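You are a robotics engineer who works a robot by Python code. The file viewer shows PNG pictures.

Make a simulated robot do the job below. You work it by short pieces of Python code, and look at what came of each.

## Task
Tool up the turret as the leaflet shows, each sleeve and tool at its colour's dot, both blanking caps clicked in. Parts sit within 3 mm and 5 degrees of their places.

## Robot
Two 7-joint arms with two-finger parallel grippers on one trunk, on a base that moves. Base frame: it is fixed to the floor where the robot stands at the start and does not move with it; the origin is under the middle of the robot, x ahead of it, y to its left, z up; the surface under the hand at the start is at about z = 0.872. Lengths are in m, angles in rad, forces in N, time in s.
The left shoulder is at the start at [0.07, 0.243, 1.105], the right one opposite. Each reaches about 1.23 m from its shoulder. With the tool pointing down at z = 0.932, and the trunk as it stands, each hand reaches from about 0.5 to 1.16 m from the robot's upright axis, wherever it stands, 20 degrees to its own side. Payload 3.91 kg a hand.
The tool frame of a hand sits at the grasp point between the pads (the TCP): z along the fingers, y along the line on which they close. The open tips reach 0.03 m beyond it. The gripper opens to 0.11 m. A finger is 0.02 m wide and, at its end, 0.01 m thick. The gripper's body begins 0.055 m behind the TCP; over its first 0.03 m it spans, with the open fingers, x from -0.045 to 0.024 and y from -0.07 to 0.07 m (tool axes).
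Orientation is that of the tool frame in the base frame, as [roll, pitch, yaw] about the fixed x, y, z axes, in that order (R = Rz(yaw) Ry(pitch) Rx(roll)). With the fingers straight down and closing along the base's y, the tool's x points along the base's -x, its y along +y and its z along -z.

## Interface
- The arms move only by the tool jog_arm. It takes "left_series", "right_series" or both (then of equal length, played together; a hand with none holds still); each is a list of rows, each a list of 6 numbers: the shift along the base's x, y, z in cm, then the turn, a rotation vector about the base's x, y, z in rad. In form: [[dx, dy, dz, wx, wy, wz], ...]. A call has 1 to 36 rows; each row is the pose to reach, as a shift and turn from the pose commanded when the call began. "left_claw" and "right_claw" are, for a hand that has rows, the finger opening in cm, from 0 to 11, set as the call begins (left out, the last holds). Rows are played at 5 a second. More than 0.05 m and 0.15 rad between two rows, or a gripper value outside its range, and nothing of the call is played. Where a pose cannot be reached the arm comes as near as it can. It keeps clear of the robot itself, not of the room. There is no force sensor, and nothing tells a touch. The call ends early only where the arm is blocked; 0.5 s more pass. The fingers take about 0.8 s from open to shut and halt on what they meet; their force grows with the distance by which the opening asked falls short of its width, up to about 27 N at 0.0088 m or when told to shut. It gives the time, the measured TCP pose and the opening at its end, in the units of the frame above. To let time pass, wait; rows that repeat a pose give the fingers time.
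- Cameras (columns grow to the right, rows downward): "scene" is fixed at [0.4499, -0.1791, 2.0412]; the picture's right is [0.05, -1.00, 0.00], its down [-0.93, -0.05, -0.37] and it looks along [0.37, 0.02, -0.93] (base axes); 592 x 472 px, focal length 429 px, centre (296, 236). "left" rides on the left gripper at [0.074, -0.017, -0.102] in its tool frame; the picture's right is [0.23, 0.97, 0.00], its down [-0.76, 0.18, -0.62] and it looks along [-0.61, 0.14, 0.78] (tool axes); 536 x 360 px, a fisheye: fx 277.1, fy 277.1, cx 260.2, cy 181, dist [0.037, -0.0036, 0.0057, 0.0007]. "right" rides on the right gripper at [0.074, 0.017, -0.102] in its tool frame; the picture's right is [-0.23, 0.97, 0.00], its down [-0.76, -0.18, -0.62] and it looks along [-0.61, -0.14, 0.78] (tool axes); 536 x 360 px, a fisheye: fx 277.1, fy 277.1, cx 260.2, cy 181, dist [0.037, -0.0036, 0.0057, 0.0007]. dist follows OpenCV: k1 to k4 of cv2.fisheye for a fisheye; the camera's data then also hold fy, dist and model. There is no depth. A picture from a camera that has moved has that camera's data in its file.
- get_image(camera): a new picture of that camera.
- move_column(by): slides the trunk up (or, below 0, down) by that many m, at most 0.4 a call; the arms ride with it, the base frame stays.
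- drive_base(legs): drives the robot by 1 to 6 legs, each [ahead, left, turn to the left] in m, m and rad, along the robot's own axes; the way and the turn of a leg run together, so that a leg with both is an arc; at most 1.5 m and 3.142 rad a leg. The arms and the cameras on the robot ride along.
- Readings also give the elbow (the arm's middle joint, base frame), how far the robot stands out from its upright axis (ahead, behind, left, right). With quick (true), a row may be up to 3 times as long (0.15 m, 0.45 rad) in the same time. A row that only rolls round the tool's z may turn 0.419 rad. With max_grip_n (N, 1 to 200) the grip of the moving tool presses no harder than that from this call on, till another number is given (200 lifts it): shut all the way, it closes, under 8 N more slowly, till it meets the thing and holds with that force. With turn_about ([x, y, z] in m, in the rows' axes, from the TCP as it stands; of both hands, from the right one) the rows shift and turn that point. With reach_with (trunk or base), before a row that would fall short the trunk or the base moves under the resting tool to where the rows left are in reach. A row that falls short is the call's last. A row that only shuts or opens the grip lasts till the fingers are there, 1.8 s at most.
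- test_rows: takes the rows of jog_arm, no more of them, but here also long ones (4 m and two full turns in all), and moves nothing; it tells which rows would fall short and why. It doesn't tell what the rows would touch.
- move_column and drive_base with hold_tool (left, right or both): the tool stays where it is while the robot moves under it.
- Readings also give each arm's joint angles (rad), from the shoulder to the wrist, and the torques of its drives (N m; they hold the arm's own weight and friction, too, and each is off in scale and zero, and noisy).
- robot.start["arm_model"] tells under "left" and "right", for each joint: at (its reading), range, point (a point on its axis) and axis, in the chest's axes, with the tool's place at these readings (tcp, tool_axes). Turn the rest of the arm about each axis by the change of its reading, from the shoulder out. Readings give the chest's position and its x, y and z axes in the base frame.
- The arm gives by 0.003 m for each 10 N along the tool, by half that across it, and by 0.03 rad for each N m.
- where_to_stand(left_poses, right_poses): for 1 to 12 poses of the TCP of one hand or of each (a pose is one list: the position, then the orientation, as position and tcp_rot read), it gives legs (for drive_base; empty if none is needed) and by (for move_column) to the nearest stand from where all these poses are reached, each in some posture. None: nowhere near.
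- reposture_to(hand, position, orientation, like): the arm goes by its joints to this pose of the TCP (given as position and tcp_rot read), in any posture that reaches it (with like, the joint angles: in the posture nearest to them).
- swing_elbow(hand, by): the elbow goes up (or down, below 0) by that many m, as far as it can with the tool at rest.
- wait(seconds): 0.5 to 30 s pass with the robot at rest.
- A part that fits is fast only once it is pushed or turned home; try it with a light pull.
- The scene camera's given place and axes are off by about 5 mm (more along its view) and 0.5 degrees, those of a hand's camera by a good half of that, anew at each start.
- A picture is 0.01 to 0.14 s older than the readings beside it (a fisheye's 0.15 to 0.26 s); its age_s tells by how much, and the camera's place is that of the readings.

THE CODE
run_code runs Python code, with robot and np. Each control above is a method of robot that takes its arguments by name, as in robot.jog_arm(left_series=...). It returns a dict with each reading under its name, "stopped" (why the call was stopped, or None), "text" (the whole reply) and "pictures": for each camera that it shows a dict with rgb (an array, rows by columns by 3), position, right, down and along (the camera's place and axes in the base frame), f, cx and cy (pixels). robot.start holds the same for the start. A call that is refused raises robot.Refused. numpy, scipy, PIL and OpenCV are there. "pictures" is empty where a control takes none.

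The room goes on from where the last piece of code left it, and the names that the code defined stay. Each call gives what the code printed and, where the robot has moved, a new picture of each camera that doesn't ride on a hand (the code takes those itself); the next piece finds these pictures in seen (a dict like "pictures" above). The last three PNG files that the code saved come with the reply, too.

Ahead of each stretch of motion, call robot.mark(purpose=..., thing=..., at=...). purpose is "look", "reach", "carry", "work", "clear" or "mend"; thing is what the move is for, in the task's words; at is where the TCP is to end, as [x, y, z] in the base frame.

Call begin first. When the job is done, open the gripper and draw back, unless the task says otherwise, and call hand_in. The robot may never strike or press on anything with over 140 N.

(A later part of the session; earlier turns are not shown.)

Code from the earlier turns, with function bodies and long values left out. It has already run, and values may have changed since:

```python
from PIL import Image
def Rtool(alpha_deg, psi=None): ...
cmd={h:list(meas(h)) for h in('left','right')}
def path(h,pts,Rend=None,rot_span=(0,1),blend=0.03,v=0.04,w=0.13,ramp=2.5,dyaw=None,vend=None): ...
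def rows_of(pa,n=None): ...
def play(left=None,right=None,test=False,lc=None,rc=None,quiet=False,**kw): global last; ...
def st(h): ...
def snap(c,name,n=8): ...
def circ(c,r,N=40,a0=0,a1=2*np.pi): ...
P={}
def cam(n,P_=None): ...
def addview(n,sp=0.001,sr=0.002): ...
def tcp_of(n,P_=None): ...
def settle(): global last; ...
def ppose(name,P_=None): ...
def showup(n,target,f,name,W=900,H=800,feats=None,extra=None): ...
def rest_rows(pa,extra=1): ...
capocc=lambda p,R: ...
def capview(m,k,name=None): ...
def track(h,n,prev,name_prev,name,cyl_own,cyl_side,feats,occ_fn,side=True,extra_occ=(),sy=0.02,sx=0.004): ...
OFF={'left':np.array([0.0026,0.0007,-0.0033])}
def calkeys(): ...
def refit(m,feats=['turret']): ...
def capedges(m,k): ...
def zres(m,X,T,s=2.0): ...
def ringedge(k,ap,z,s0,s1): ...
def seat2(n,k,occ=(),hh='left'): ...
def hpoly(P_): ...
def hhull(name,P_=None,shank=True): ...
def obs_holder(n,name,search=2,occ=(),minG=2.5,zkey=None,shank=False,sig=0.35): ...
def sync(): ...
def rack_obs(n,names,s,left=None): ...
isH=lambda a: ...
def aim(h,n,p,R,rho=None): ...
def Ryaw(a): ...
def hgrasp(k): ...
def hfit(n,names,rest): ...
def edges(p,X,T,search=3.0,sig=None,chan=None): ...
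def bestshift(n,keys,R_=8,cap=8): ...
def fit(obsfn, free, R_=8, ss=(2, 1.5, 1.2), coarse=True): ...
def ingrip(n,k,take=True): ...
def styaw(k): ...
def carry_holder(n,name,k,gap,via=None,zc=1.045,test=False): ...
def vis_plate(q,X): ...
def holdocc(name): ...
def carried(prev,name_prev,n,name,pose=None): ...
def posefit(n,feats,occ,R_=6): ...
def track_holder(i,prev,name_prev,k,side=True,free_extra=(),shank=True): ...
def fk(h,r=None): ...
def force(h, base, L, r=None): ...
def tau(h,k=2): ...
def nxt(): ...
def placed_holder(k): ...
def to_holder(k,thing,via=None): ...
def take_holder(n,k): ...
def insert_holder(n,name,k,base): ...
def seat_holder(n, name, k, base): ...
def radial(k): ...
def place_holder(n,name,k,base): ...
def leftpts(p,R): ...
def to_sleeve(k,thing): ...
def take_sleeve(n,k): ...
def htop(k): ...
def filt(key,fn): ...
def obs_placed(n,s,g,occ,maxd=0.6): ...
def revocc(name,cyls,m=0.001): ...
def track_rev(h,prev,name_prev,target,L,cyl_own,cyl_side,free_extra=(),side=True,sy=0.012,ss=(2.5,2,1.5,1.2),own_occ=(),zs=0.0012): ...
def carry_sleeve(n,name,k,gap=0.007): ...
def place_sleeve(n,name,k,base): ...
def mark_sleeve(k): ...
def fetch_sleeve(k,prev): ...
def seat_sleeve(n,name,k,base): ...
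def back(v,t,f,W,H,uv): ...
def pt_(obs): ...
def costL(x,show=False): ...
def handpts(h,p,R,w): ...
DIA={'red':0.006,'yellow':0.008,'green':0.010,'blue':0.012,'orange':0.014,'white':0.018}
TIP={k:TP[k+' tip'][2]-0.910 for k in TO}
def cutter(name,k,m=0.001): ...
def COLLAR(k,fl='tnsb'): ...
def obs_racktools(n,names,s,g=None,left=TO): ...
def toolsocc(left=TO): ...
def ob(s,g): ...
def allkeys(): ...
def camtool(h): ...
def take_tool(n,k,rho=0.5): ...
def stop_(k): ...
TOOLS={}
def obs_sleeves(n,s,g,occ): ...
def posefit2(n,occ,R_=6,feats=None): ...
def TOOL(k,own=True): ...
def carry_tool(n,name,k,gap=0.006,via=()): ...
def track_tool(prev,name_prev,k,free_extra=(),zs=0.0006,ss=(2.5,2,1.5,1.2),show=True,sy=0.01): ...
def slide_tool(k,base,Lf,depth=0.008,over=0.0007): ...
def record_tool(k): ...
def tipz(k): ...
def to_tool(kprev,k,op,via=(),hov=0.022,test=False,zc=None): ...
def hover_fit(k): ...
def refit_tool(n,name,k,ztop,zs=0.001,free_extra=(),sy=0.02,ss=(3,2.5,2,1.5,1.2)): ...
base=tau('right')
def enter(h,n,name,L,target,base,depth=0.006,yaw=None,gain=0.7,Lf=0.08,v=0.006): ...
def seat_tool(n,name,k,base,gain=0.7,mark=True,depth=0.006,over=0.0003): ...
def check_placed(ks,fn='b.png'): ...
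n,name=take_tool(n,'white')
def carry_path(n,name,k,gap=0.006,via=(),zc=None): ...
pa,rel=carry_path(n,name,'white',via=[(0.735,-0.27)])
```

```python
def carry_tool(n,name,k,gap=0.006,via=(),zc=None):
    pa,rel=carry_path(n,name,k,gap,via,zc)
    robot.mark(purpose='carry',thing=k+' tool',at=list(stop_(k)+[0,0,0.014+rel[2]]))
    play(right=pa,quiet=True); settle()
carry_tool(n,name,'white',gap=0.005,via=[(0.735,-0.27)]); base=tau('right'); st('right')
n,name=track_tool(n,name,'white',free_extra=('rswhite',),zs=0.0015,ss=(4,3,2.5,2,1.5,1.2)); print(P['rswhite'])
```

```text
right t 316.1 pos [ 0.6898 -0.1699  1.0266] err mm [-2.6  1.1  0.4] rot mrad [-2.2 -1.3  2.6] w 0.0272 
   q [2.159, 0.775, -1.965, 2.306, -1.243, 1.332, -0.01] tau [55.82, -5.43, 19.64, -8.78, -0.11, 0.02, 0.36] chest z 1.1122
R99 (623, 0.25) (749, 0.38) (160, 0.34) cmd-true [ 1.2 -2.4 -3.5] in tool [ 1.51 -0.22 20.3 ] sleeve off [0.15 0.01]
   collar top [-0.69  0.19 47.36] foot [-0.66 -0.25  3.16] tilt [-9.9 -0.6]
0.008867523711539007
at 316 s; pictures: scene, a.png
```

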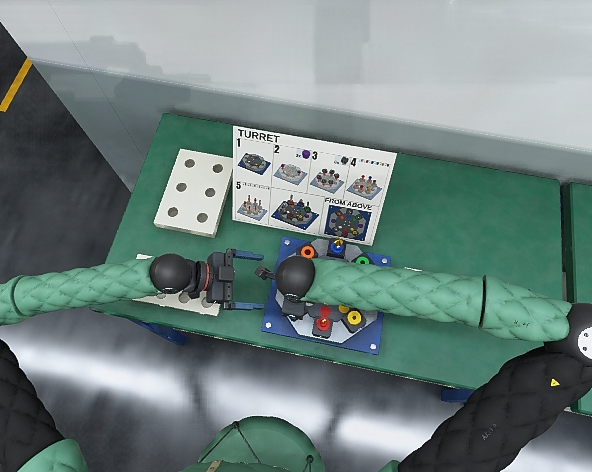

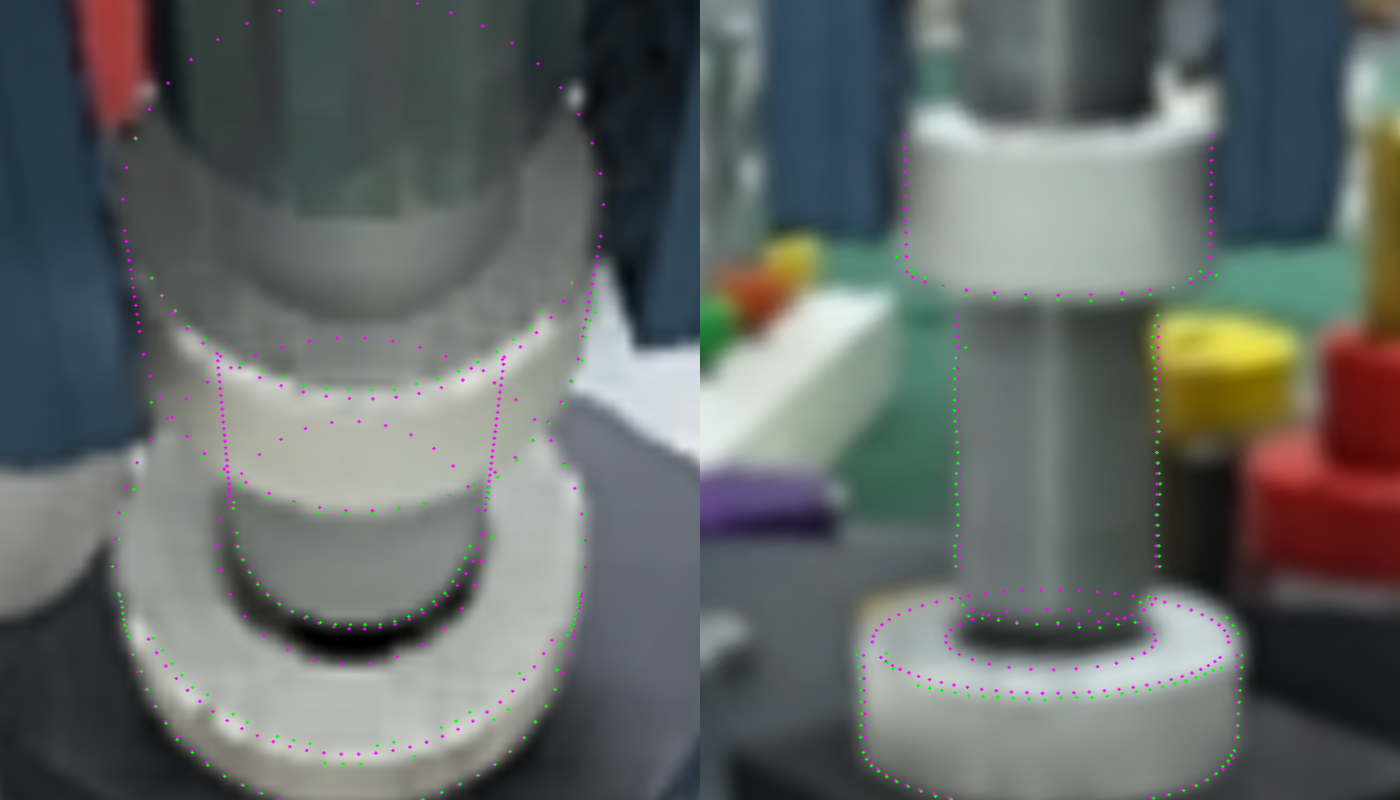

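```python
def seat_tool(n,name,k,base,gain=0.7,mark=True,depth=0.006,over=0.0007):
    pt,Rt=tcp_of(n); relz=Rt.inv().apply(ppose(name)[0]-pt)[2]
    if mark: robot.mark(purpose='carry',thing=k+' tool',at=list(stop_(k)+[0,0,0.014+relz]))
    ok=enter('right',n,name,P['cL'],stop_(k),base,depth=depth,Lf=relz+P['cL'],gain=gain)
    if ok: slide_tool(k,base,relz+0.03,depth=depth,over=over)
    else: print('NOT IN')
    settle(); print('at rest: force',np.round(force('right',base,relz+0.03),1))
    return track_tool(n,name,k,zs=0.001)
n,name=seat_tool(n,name,'white',base,gain=0.6)
```

```text
correction [0.64 0.5 ]
enter: force [-0.4  0.7  1. ] z lag 0.8
slid: force [-2.2  1.3  8.8] lag [-1.1 -0.4 -2.1]
at rest: force [-0.6  2.3  7.3]
R100 (501, 0.31) (644, 0.37) (67, 0.38) cmd-true [ 1.  -1.5 -4.9] in tool [ 1.09 -0.39 20.81] sleeve off [ 0.23 -0.16]
   collar top [-0.25 -0.26 14.33] foot [ -0.45  -0.14 -29.87] tilt [2.5 4.5]
at 319 s; pictures: scene, a.png
```

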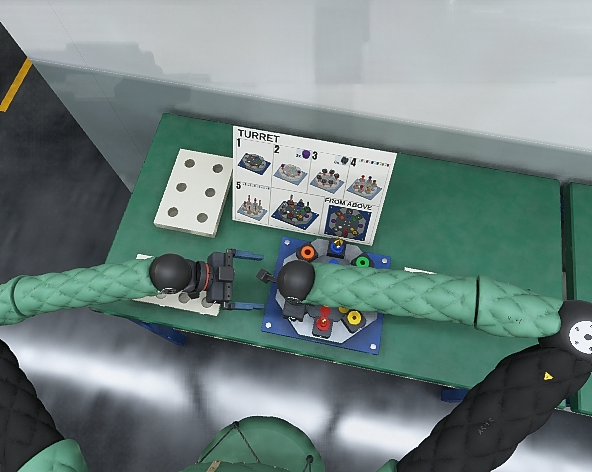

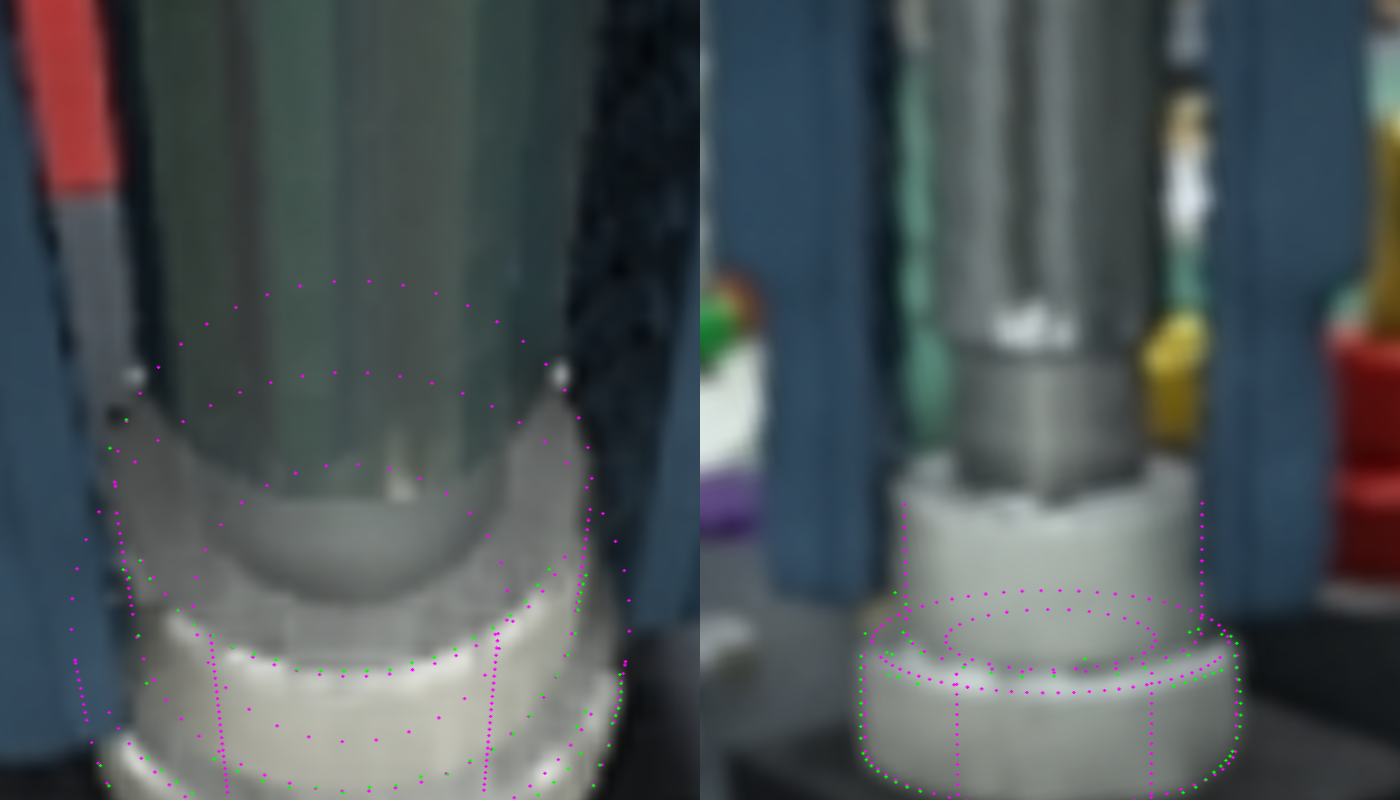

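```python
pa=to_tool('white','green',4.2,via=[(0.755,-0.50,1.065)],test=True)
print(np.round(cmd['right'][0]+rows_of(pa,pa['n'])[:,:3]/100,3))
```

```text
19 rows; every row is in reach
[[ 0.693 -0.17   0.999]
 [ 0.693 -0.17   1.019]
 [ 0.693 -0.17   1.052]
 [ 0.696 -0.189  1.081]
 [ 0.704 -0.228  1.08 ]
 [ 0.711 -0.267  1.078]
 [ 0.718 -0.306  1.076]
 [ 0.726 -0.345  1.073]
 [ 0.733 -0.383  1.071]
 [ 0.74  -0.422  1.069]
 [ 0.748 -0.461  1.067]
 [ 0.754 -0.5    1.063]
 [ 0.76  -0.539  1.057]
 [ 0.766 -0.577  1.05 ]
 [ 0.771 -0.616  1.042]
 [ 0.776 -0.648  1.023]
 [ 0.776 -0.651  0.991]
 [ 0.776 -0.651  0.971]
 [ 0.776 -0.651  0.964]]
at 319 s; pictures: scene
```

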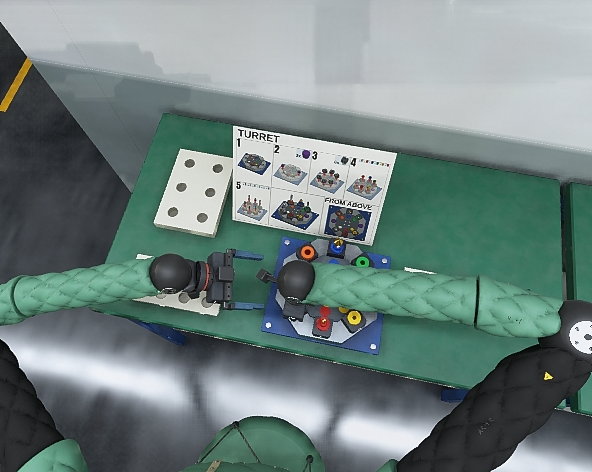

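```python
to_tool('white','green',4.2,via=[(0.755,-0.50,1.065)]); n=hover_fit('green'); check_placed(['blue','white','red'])
```

```text
R101 (109, 0.41) cmd-true [ 1.7 -1.3 -0.6] tool in hand frame [ 0.   0.6 53.3]
at 326 s; pictures: scene, a.png, b.png
```

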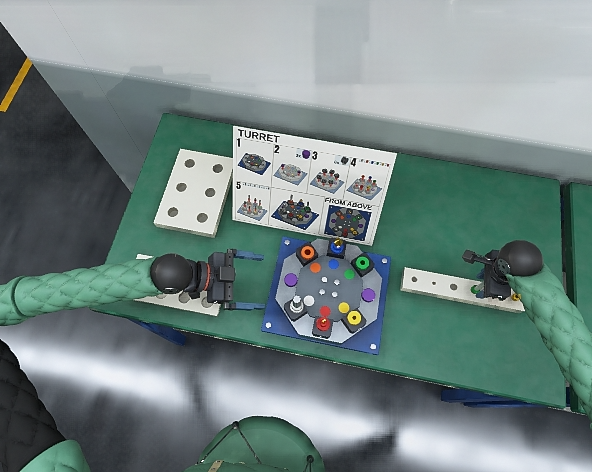

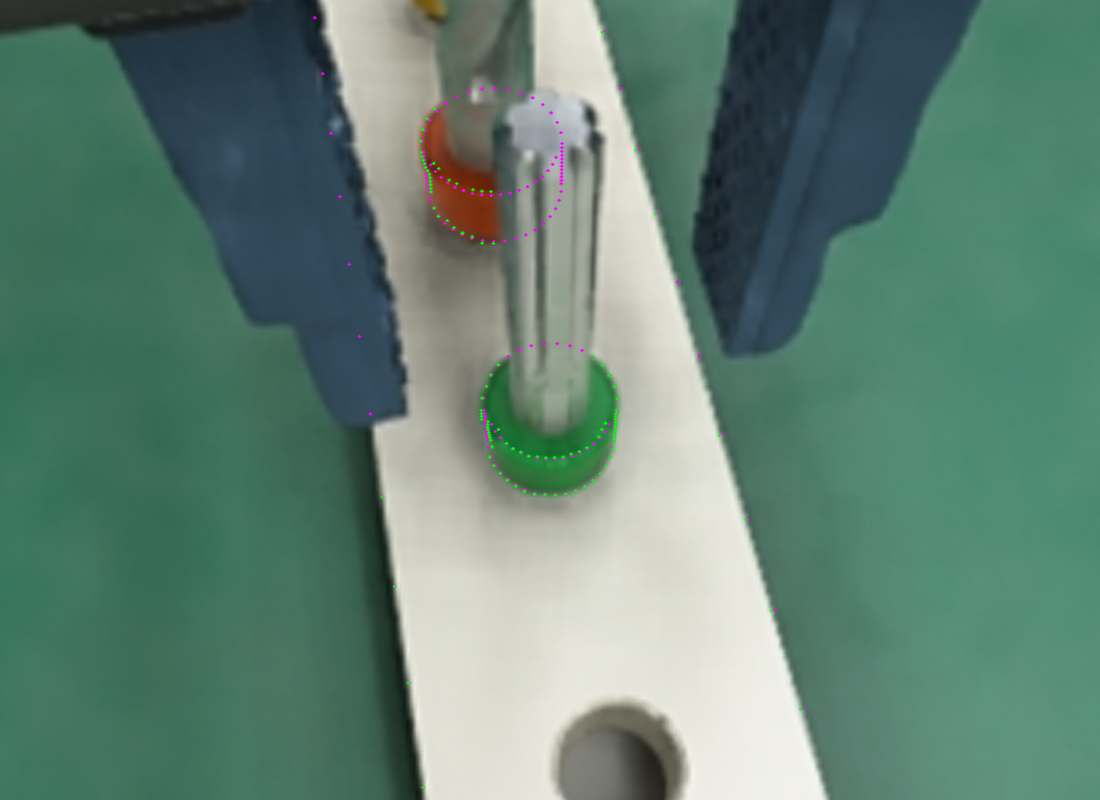

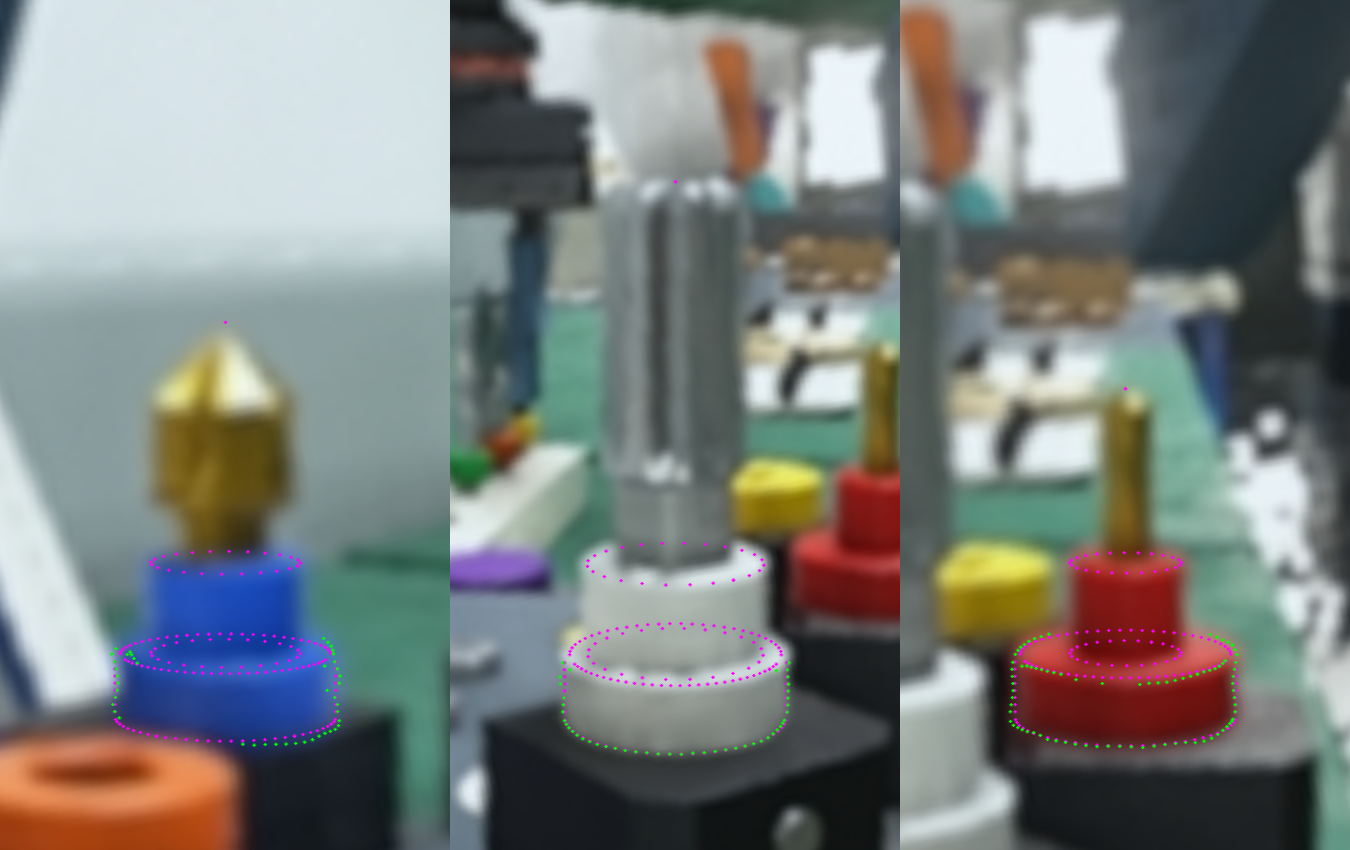

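```python
DIA['green']=0.012; DIA['orange']=0.016; DIA['yellow']=0.010; DIA['red']=0.008
n,name=take_tool(n,'green',rho=0.4)
pa,rel=carry_path(n,name,'green',gap=0.005); play(right=pa,test=True)
Image.fromarray(showup(n,ppose(name)[0],1500,None,900,800,feats=[name,'rackT'])).save('a.png')
```

```text
width 0.0112 force [ 0.5 -0.   1.4]
R103 (36, 0.14) (44, 0.22) cmd-true [ 0.9 -1.8 -2.8] in tool [-0.7  -0.36 34.59]
14 rows; every row is in reach
at 327 s; pictures: scene, a.png
```

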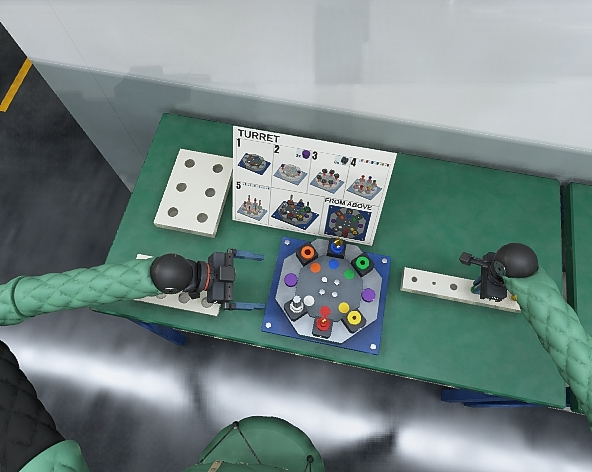

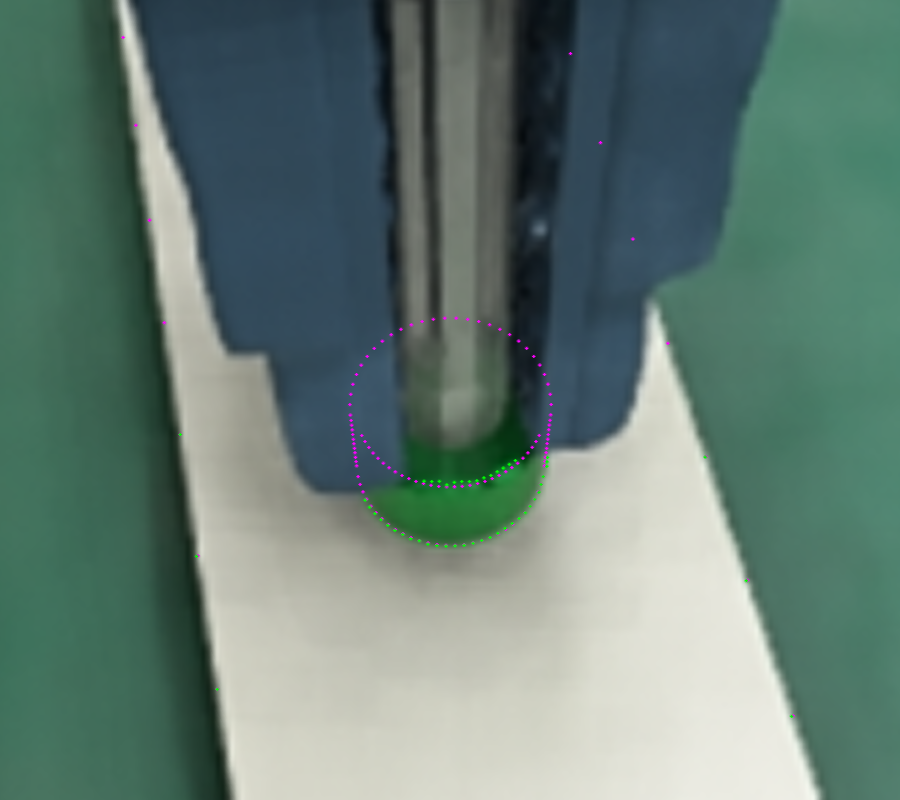

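```python
carry_tool(n,name,'green',gap=0.005); base=tau('right'); st('right')
n,name=track_tool(n,name,'green',free_extra=('rsgreen',),zs=0.001,ss=(3,2.5,2,1.5,1.2)); print(P['rsgreen'])
```

```text
right t 331.0 pos [ 0.8164 -0.3357  1.0433] err mm [-1.4  1.4  0.7] rot mrad [1.5 3.4 0.6] w 0.0112 
   q [2.15, 0.998, -2.018, 2.051, -1.281, 1.477, -0.449] tau [55.23, -9.41, 22.37, -6.93, -0.17, 0.14, 0.4] chest z 1.111
R104 (681, 0.35) (707, 0.31) (165, 0.27) cmd-true [ 1.3 -1.5 -3.8] in tool [-0.63 -0.38 33.89] sleeve off [-0.01  0.31]
   collar top [-0.25  0.04 50.51] foot [-0.31 -0.18  6.31] tilt [-5.   1.4]
0.006129731751309029
at 331 s; pictures: scene, a.png
```

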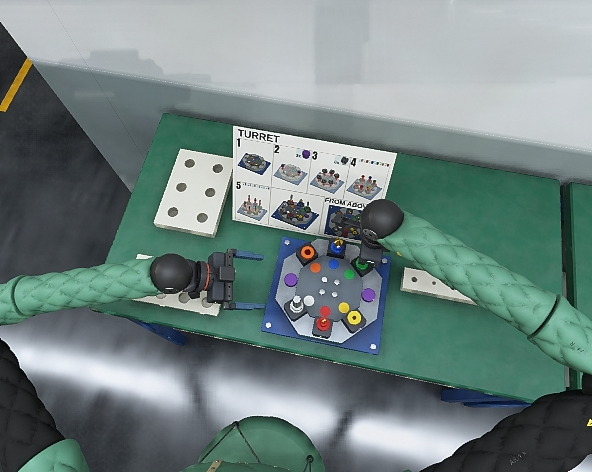

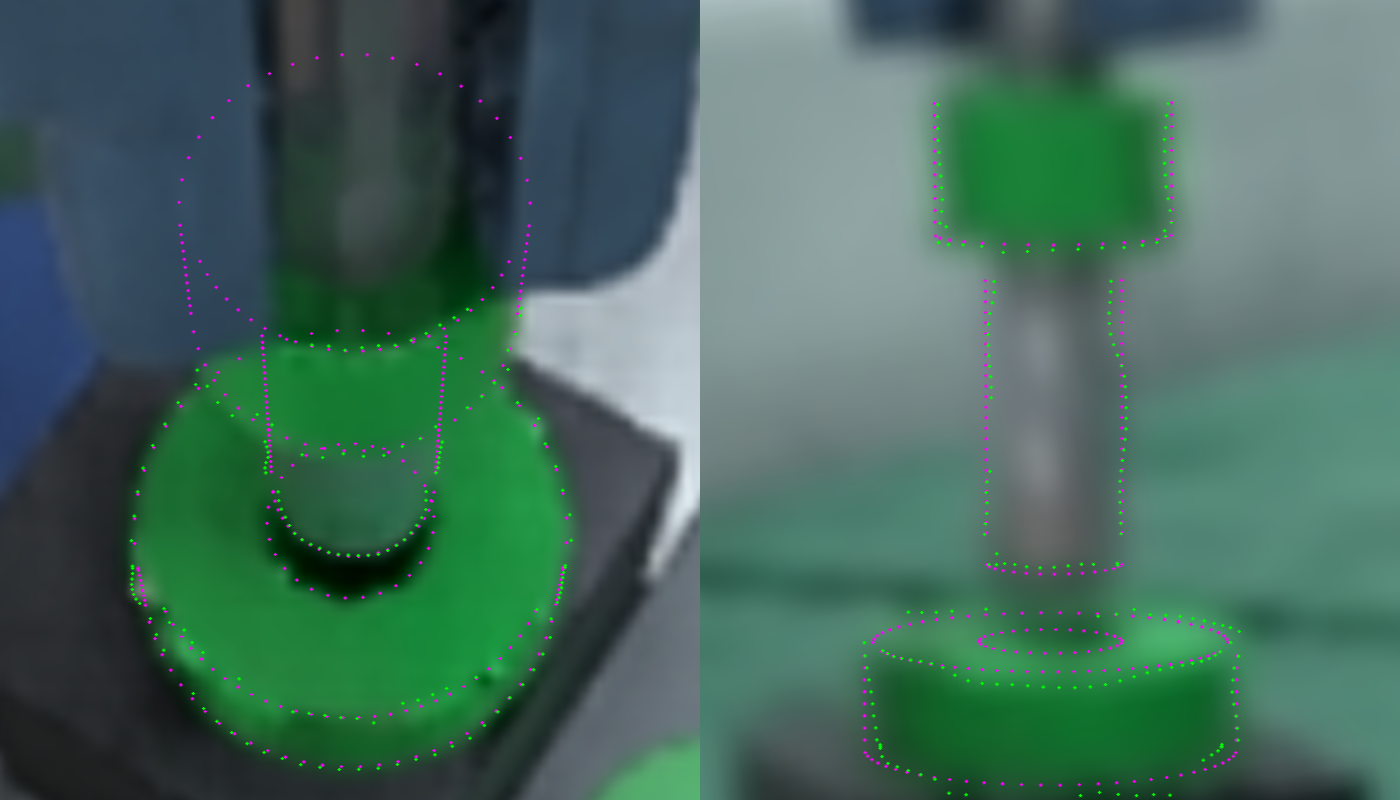

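```python
n,name=seat_tool(n,name,'green',base,gain=0.6,over=0.0003)
```

```text
correction [0.11 0.04]
enter: force [ 0.3 -0.4  0.2] z lag 1.9
slid: force [ 2.8 -1.6  3.5] lag [ 0.   0.5 -1.8]
at rest: force [ 2.3 -1.2  5.2]
R105 (600, 0.38) (680, 0.34) (60, 0.32) cmd-true [ 1.8 -1.8 -4.7] in tool [-0.9  -0.71 34.35] sleeve off [-0.12  0.44]
   collar top [-0.74  0.02 14.49] foot [ -0.69  -0.28 -29.7 ] tilt [-6.9 -1. ]
at 334 s; pictures: scene, a.png
```

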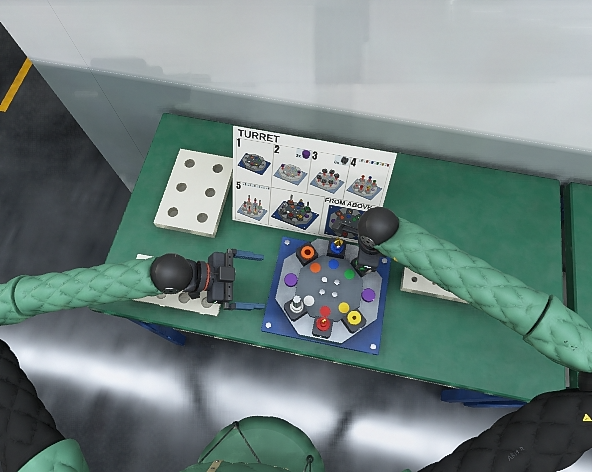

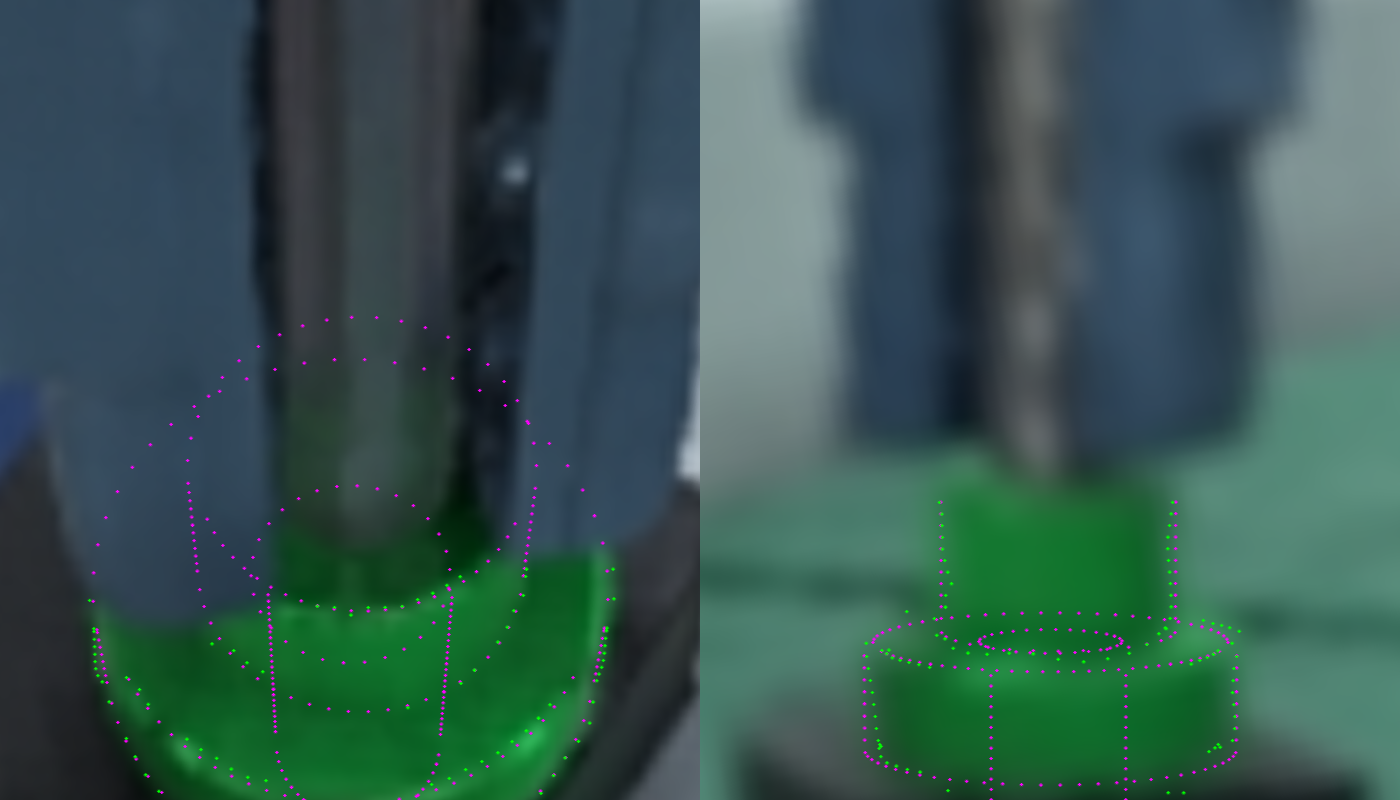

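```python
pa=to_tool('green','orange',4.0,via=[(0.787,-0.55,1.075)],test=True)
print(np.round(cmd['right'][0]+rows_of(pa,pa['n'])[:,:3]/100,3))
to_tool('green','orange',4.0,via=[(0.787,-0.55,1.075)]); n=hover_fit('orange'); check_placed(['blue','green','white'])
```

```text
17 rows; every row is in reach
[[ 0.818 -0.337  1.012]
 [ 0.818 -0.337  1.031]
 [ 0.818 -0.337  1.062]
 [ 0.816 -0.352  1.092]
 [ 0.81  -0.389  1.09 ]
 [ 0.805 -0.425  1.086]
 [ 0.8   -0.462  1.083]
 [ 0.794 -0.499  1.08 ]
 [ 0.789 -0.535  1.075]
 [ 0.784 -0.572  1.069]
 [ 0.78  -0.608  1.062]
 [ 0.775 -0.644  1.054]
 [ 0.771 -0.68   1.046]
 [ 0.768 -0.704  1.021]
 [ 0.768 -0.704  0.99 ]
 [ 0.768 -0.704  0.971]
 [ 0.768 -0.704  0.965]]
R106 (95, 0.27) cmd-true [ 2.2 -1.4 -2.1] tool in hand frame [-0.1  1.1 57. ]
at 339 s; pictures: scene, a.png, b.png
```

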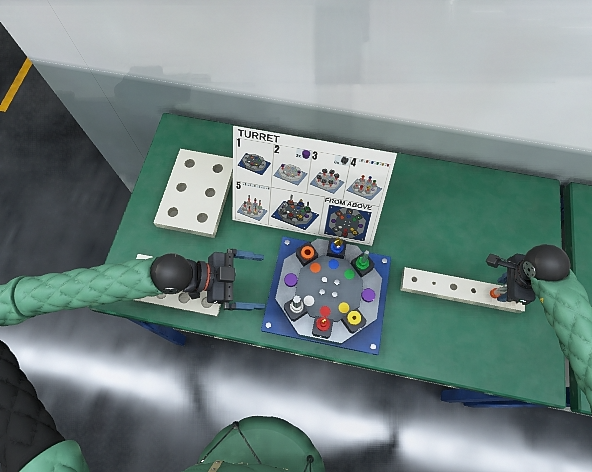

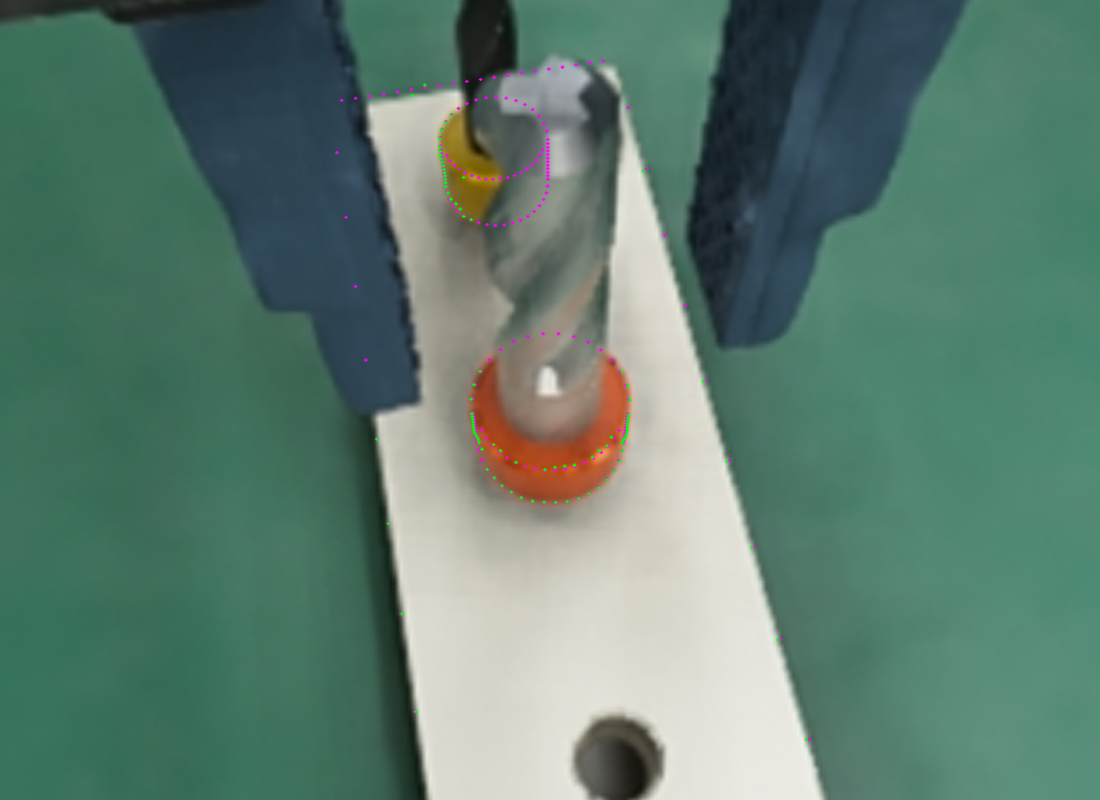

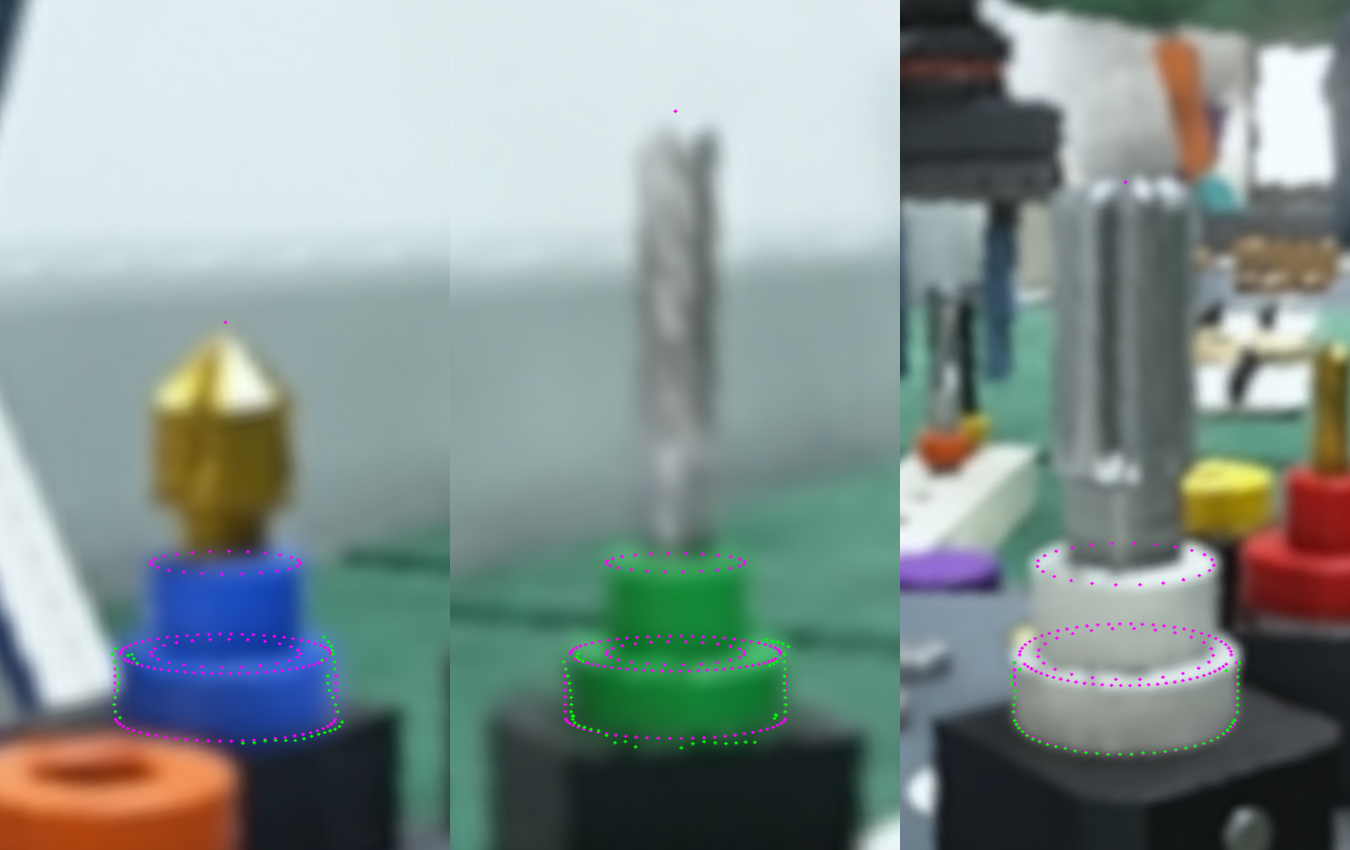

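```python
n,name=take_tool(n,'orange',rho=0.4)
via=[(0.745,-0.36),(0.762,-0.255)]
pa,rel=carry_path(n,name,'orange',gap=0.005,via=via); play(right=pa,test=True)
Q=cmd['right'][0]+rows_of(pa,pa['n'])[:,:3]/100; print(np.round(Q,3))
for k_ in TOOLS: print(k_,np.round(np.min(np.linalg.norm((cmd['right'][0]+pa['Q'])[:,:2]-stop_(k_)[:2],axis=1)),3))
Image.fromarray(showup(n,ppose(name)[0],1500,None,900,800,feats=[name,'rackT'])).save('a.png')
```

```text
width 0.0156 force [-0.6 -0.4  2.5]
R108 (49, 0.33) (58, 0.17) cmd-true [ 1.3 -1.3 -3.3] in tool [ 0.63 -0.16 35.49]
20 rows; every row is in reach
[[ 0.768 -0.704  0.95 ]
 [ 0.768 -0.704  0.97 ]
 [ 0.768 -0.704  1.002]
 [ 0.768 -0.701  1.041]
 [ 0.766 -0.671  1.062]
 [ 0.763 -0.632  1.062]
 [ 0.761 -0.593  1.062]
 [ 0.758 -0.554  1.062]
 [ 0.755 -0.515  1.062]
 [ 0.753 -0.476  1.062]
 [ 0.75  -0.437  1.062]
 [ 0.748 -0.398  1.062]
 [ 0.748 -0.359  1.062]
 [ 0.752 -0.32   1.062]
 [ 0.76  -0.282  1.062]
 [ 0.778 -0.248  1.062]
 [ 0.805 -0.22   1.062]
 [ 0.83  -0.2    1.062]
 [ 0.84  -0.192  1.05 ]
 [ 0.84  -0.192  1.043]]
blue 0.071
red 0.118
white 0.117
green 0.066
at 341 s; pictures: scene, a.png
```

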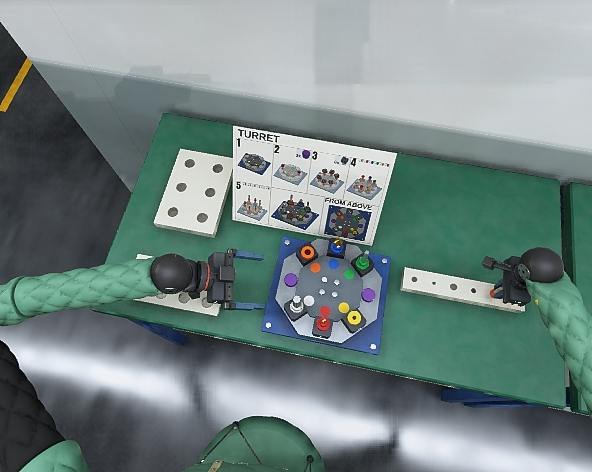

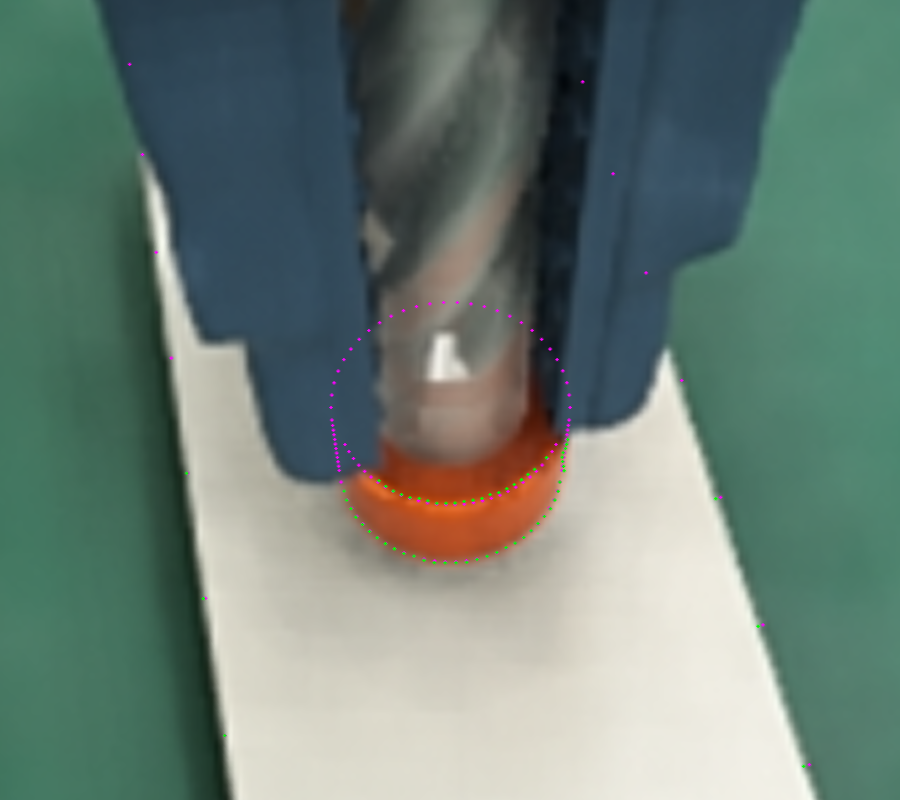

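```python
carry_tool(n,name,'orange',gap=0.005,via=via); base=tau('right'); st('right')
n,name=track_tool(n,name,'orange',free_extra=('rsorange',),zs=0.001,ss=(3,2.5,2,1.5,1.2)); print(P['rsorange'])
```

```text
right t 346.4 pos [ 0.838  -0.1899  1.0431] err mm [-1.7  1.7 -0.4] rot mrad [-1.7  1.9  0.6] w 0.0158 
   q [2.098, 0.73, -1.969, 1.984, -1.234, 1.395, -0.271] tau [64.32, -3.93, 22.68, -8.56, -0.2, 0.07, 0.37] chest z 1.1124
R109 (711, 0.25) (641, 0.33) (166, 0.31) cmd-true [ 0.6 -1.9 -2.4] in tool [ 0.32 -0.38 35.97] sleeve off [-0.08 -0.  ]
   collar top [ 0.23  0.29 47.88] foot [0.04 0.47 3.69] tilt [4.1 4.4]
0.007919486750643457
at 346 s; pictures: scene, a.png
```

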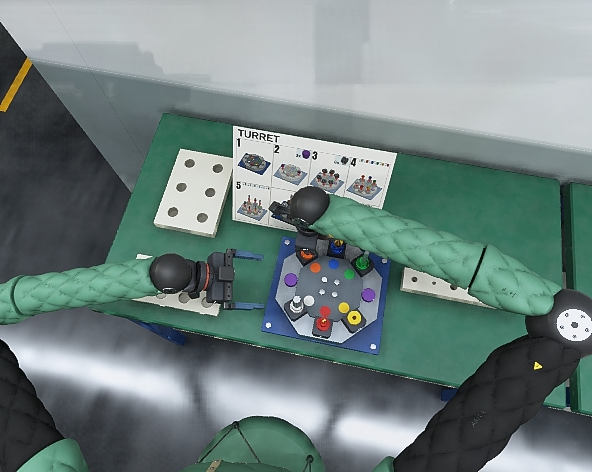

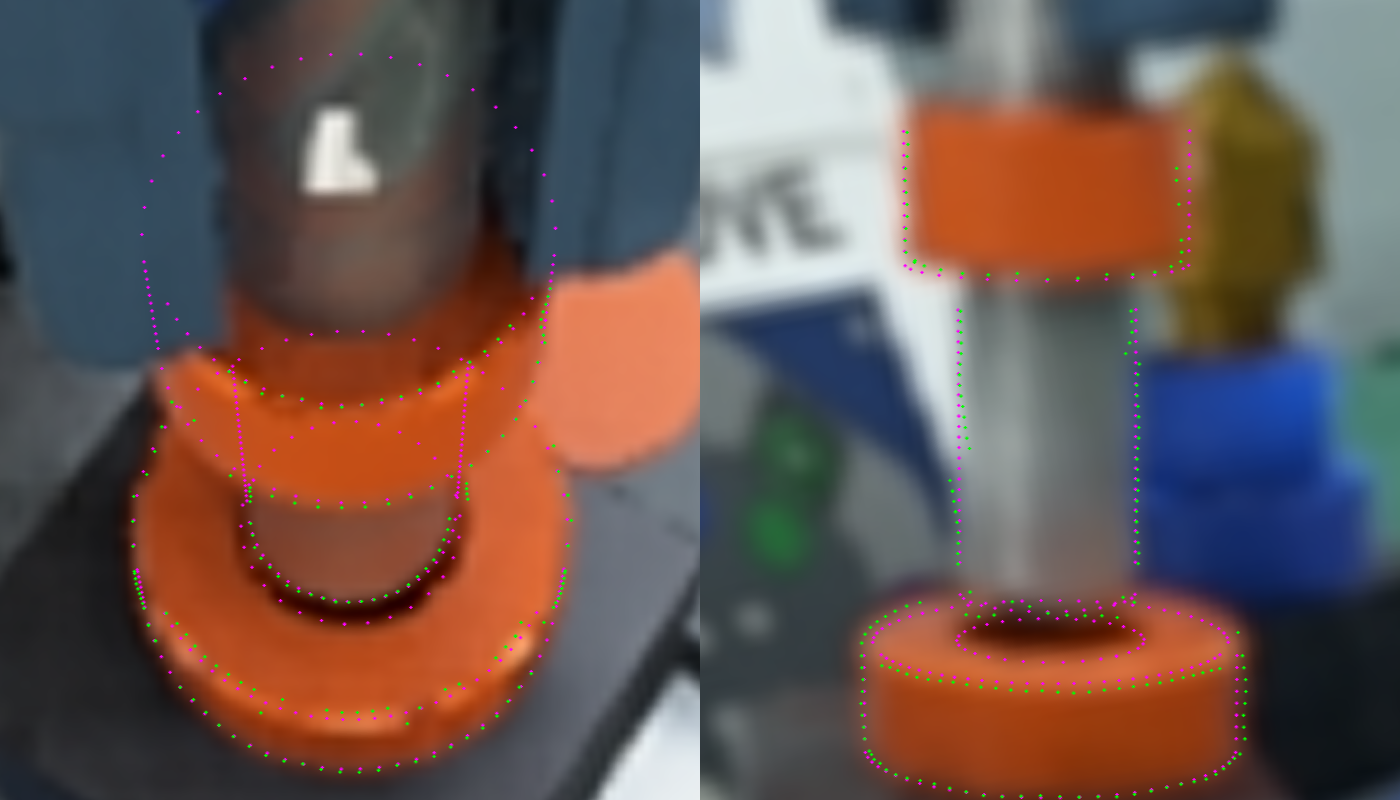

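```python
n,name=seat_tool(n,name,'orange',base,gain=0.6,over=0.0003)
```

```text
correction [0.02 0.1 ]
enter: force [ 0.2  0.4 -0.2] z lag 1.9
slid: force [-0.1  0.9  0.4] lag [-0.6  0.2 -0.5]
at rest: force [-0.3  0.4  0.4]
R110 (603, 0.3) (607, 0.34) (45, 0.32) cmd-true [ 0.9 -1.5 -3.6] in tool [-0.06  0.2  36.28] sleeve off [ 0.01 -0.12]
   collar top [ 0.53 -0.6  14.11] foot [  0.62  -0.79 -30.09] tilt [-4.2 -2.1]
at 350 s; pictures: scene, a.png
```

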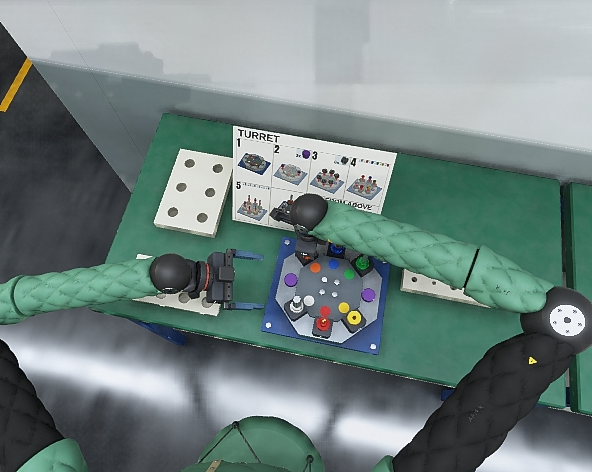

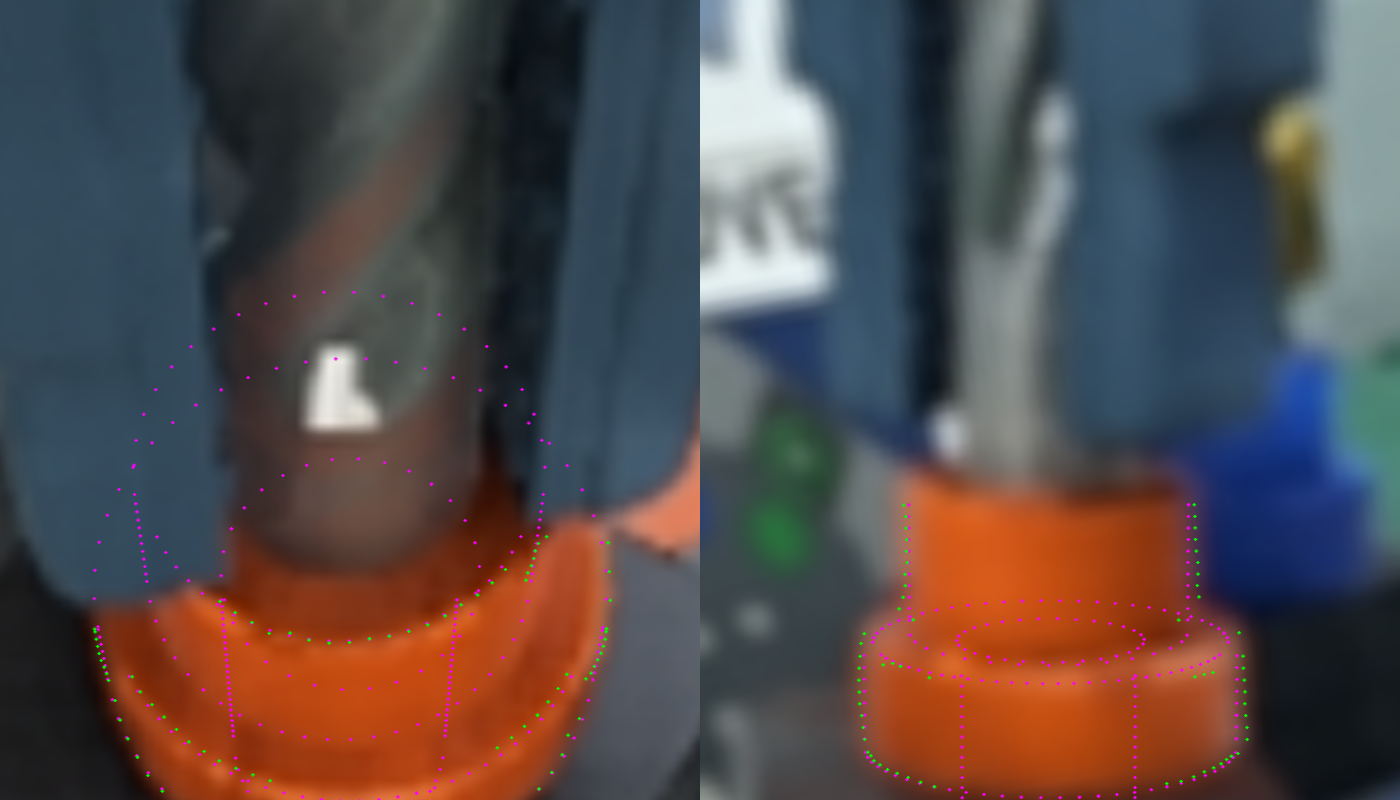

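```python
via=[(0.797,-0.48,1.098)]
pa=to_tool('orange','yellow',3.8,via=via,test=True)
Q=cmd['right'][0]+rows_of(pa,pa['n'])[:,:3]/100; print(np.round(Q,3))
assert Q[(Q[:,1]<-0.25)&(Q[:,1]>-0.40),2].min()>1.09
to_tool('orange','yellow',3.8,via=via); n=hover_fit('yellow'); check_placed(['orange','green','white'])
```

```text
22 rows; every row is in reach
[[ 0.84  -0.191  1.015]
 [ 0.84  -0.191  1.034]
 [ 0.84  -0.191  1.066]
 [ 0.838 -0.205  1.098]
 [ 0.832 -0.242  1.1  ]
 [ 0.827 -0.279  1.1  ]
 [ 0.821 -0.317  1.099]
 [ 0.816 -0.354  1.099]
 [ 0.81  -0.392  1.099]
 [ 0.804 -0.429  1.098]
 [ 0.799 -0.467  1.096]
 [ 0.794 -0.504  1.091]
 [ 0.789 -0.541  1.083]
 [ 0.784 -0.578  1.075]
 [ 0.779 -0.614  1.066]
 [ 0.774 -0.651  1.057]
 [ 0.769 -0.687  1.048]
 [ 0.764 -0.724  1.039]
 [ 0.76  -0.755  1.021]
 [ 0.76  -0.757  0.989]
 [ 0.76  -0.757  0.971]
 [ 0.76  -0.757  0.964]]
R111 (77, 0.28) cmd-true [-0.8 -1.  -3.7] tool in hand frame [ 0.3 -1.9 57.4]
at 356 s; pictures: scene, a.png, b.png
```

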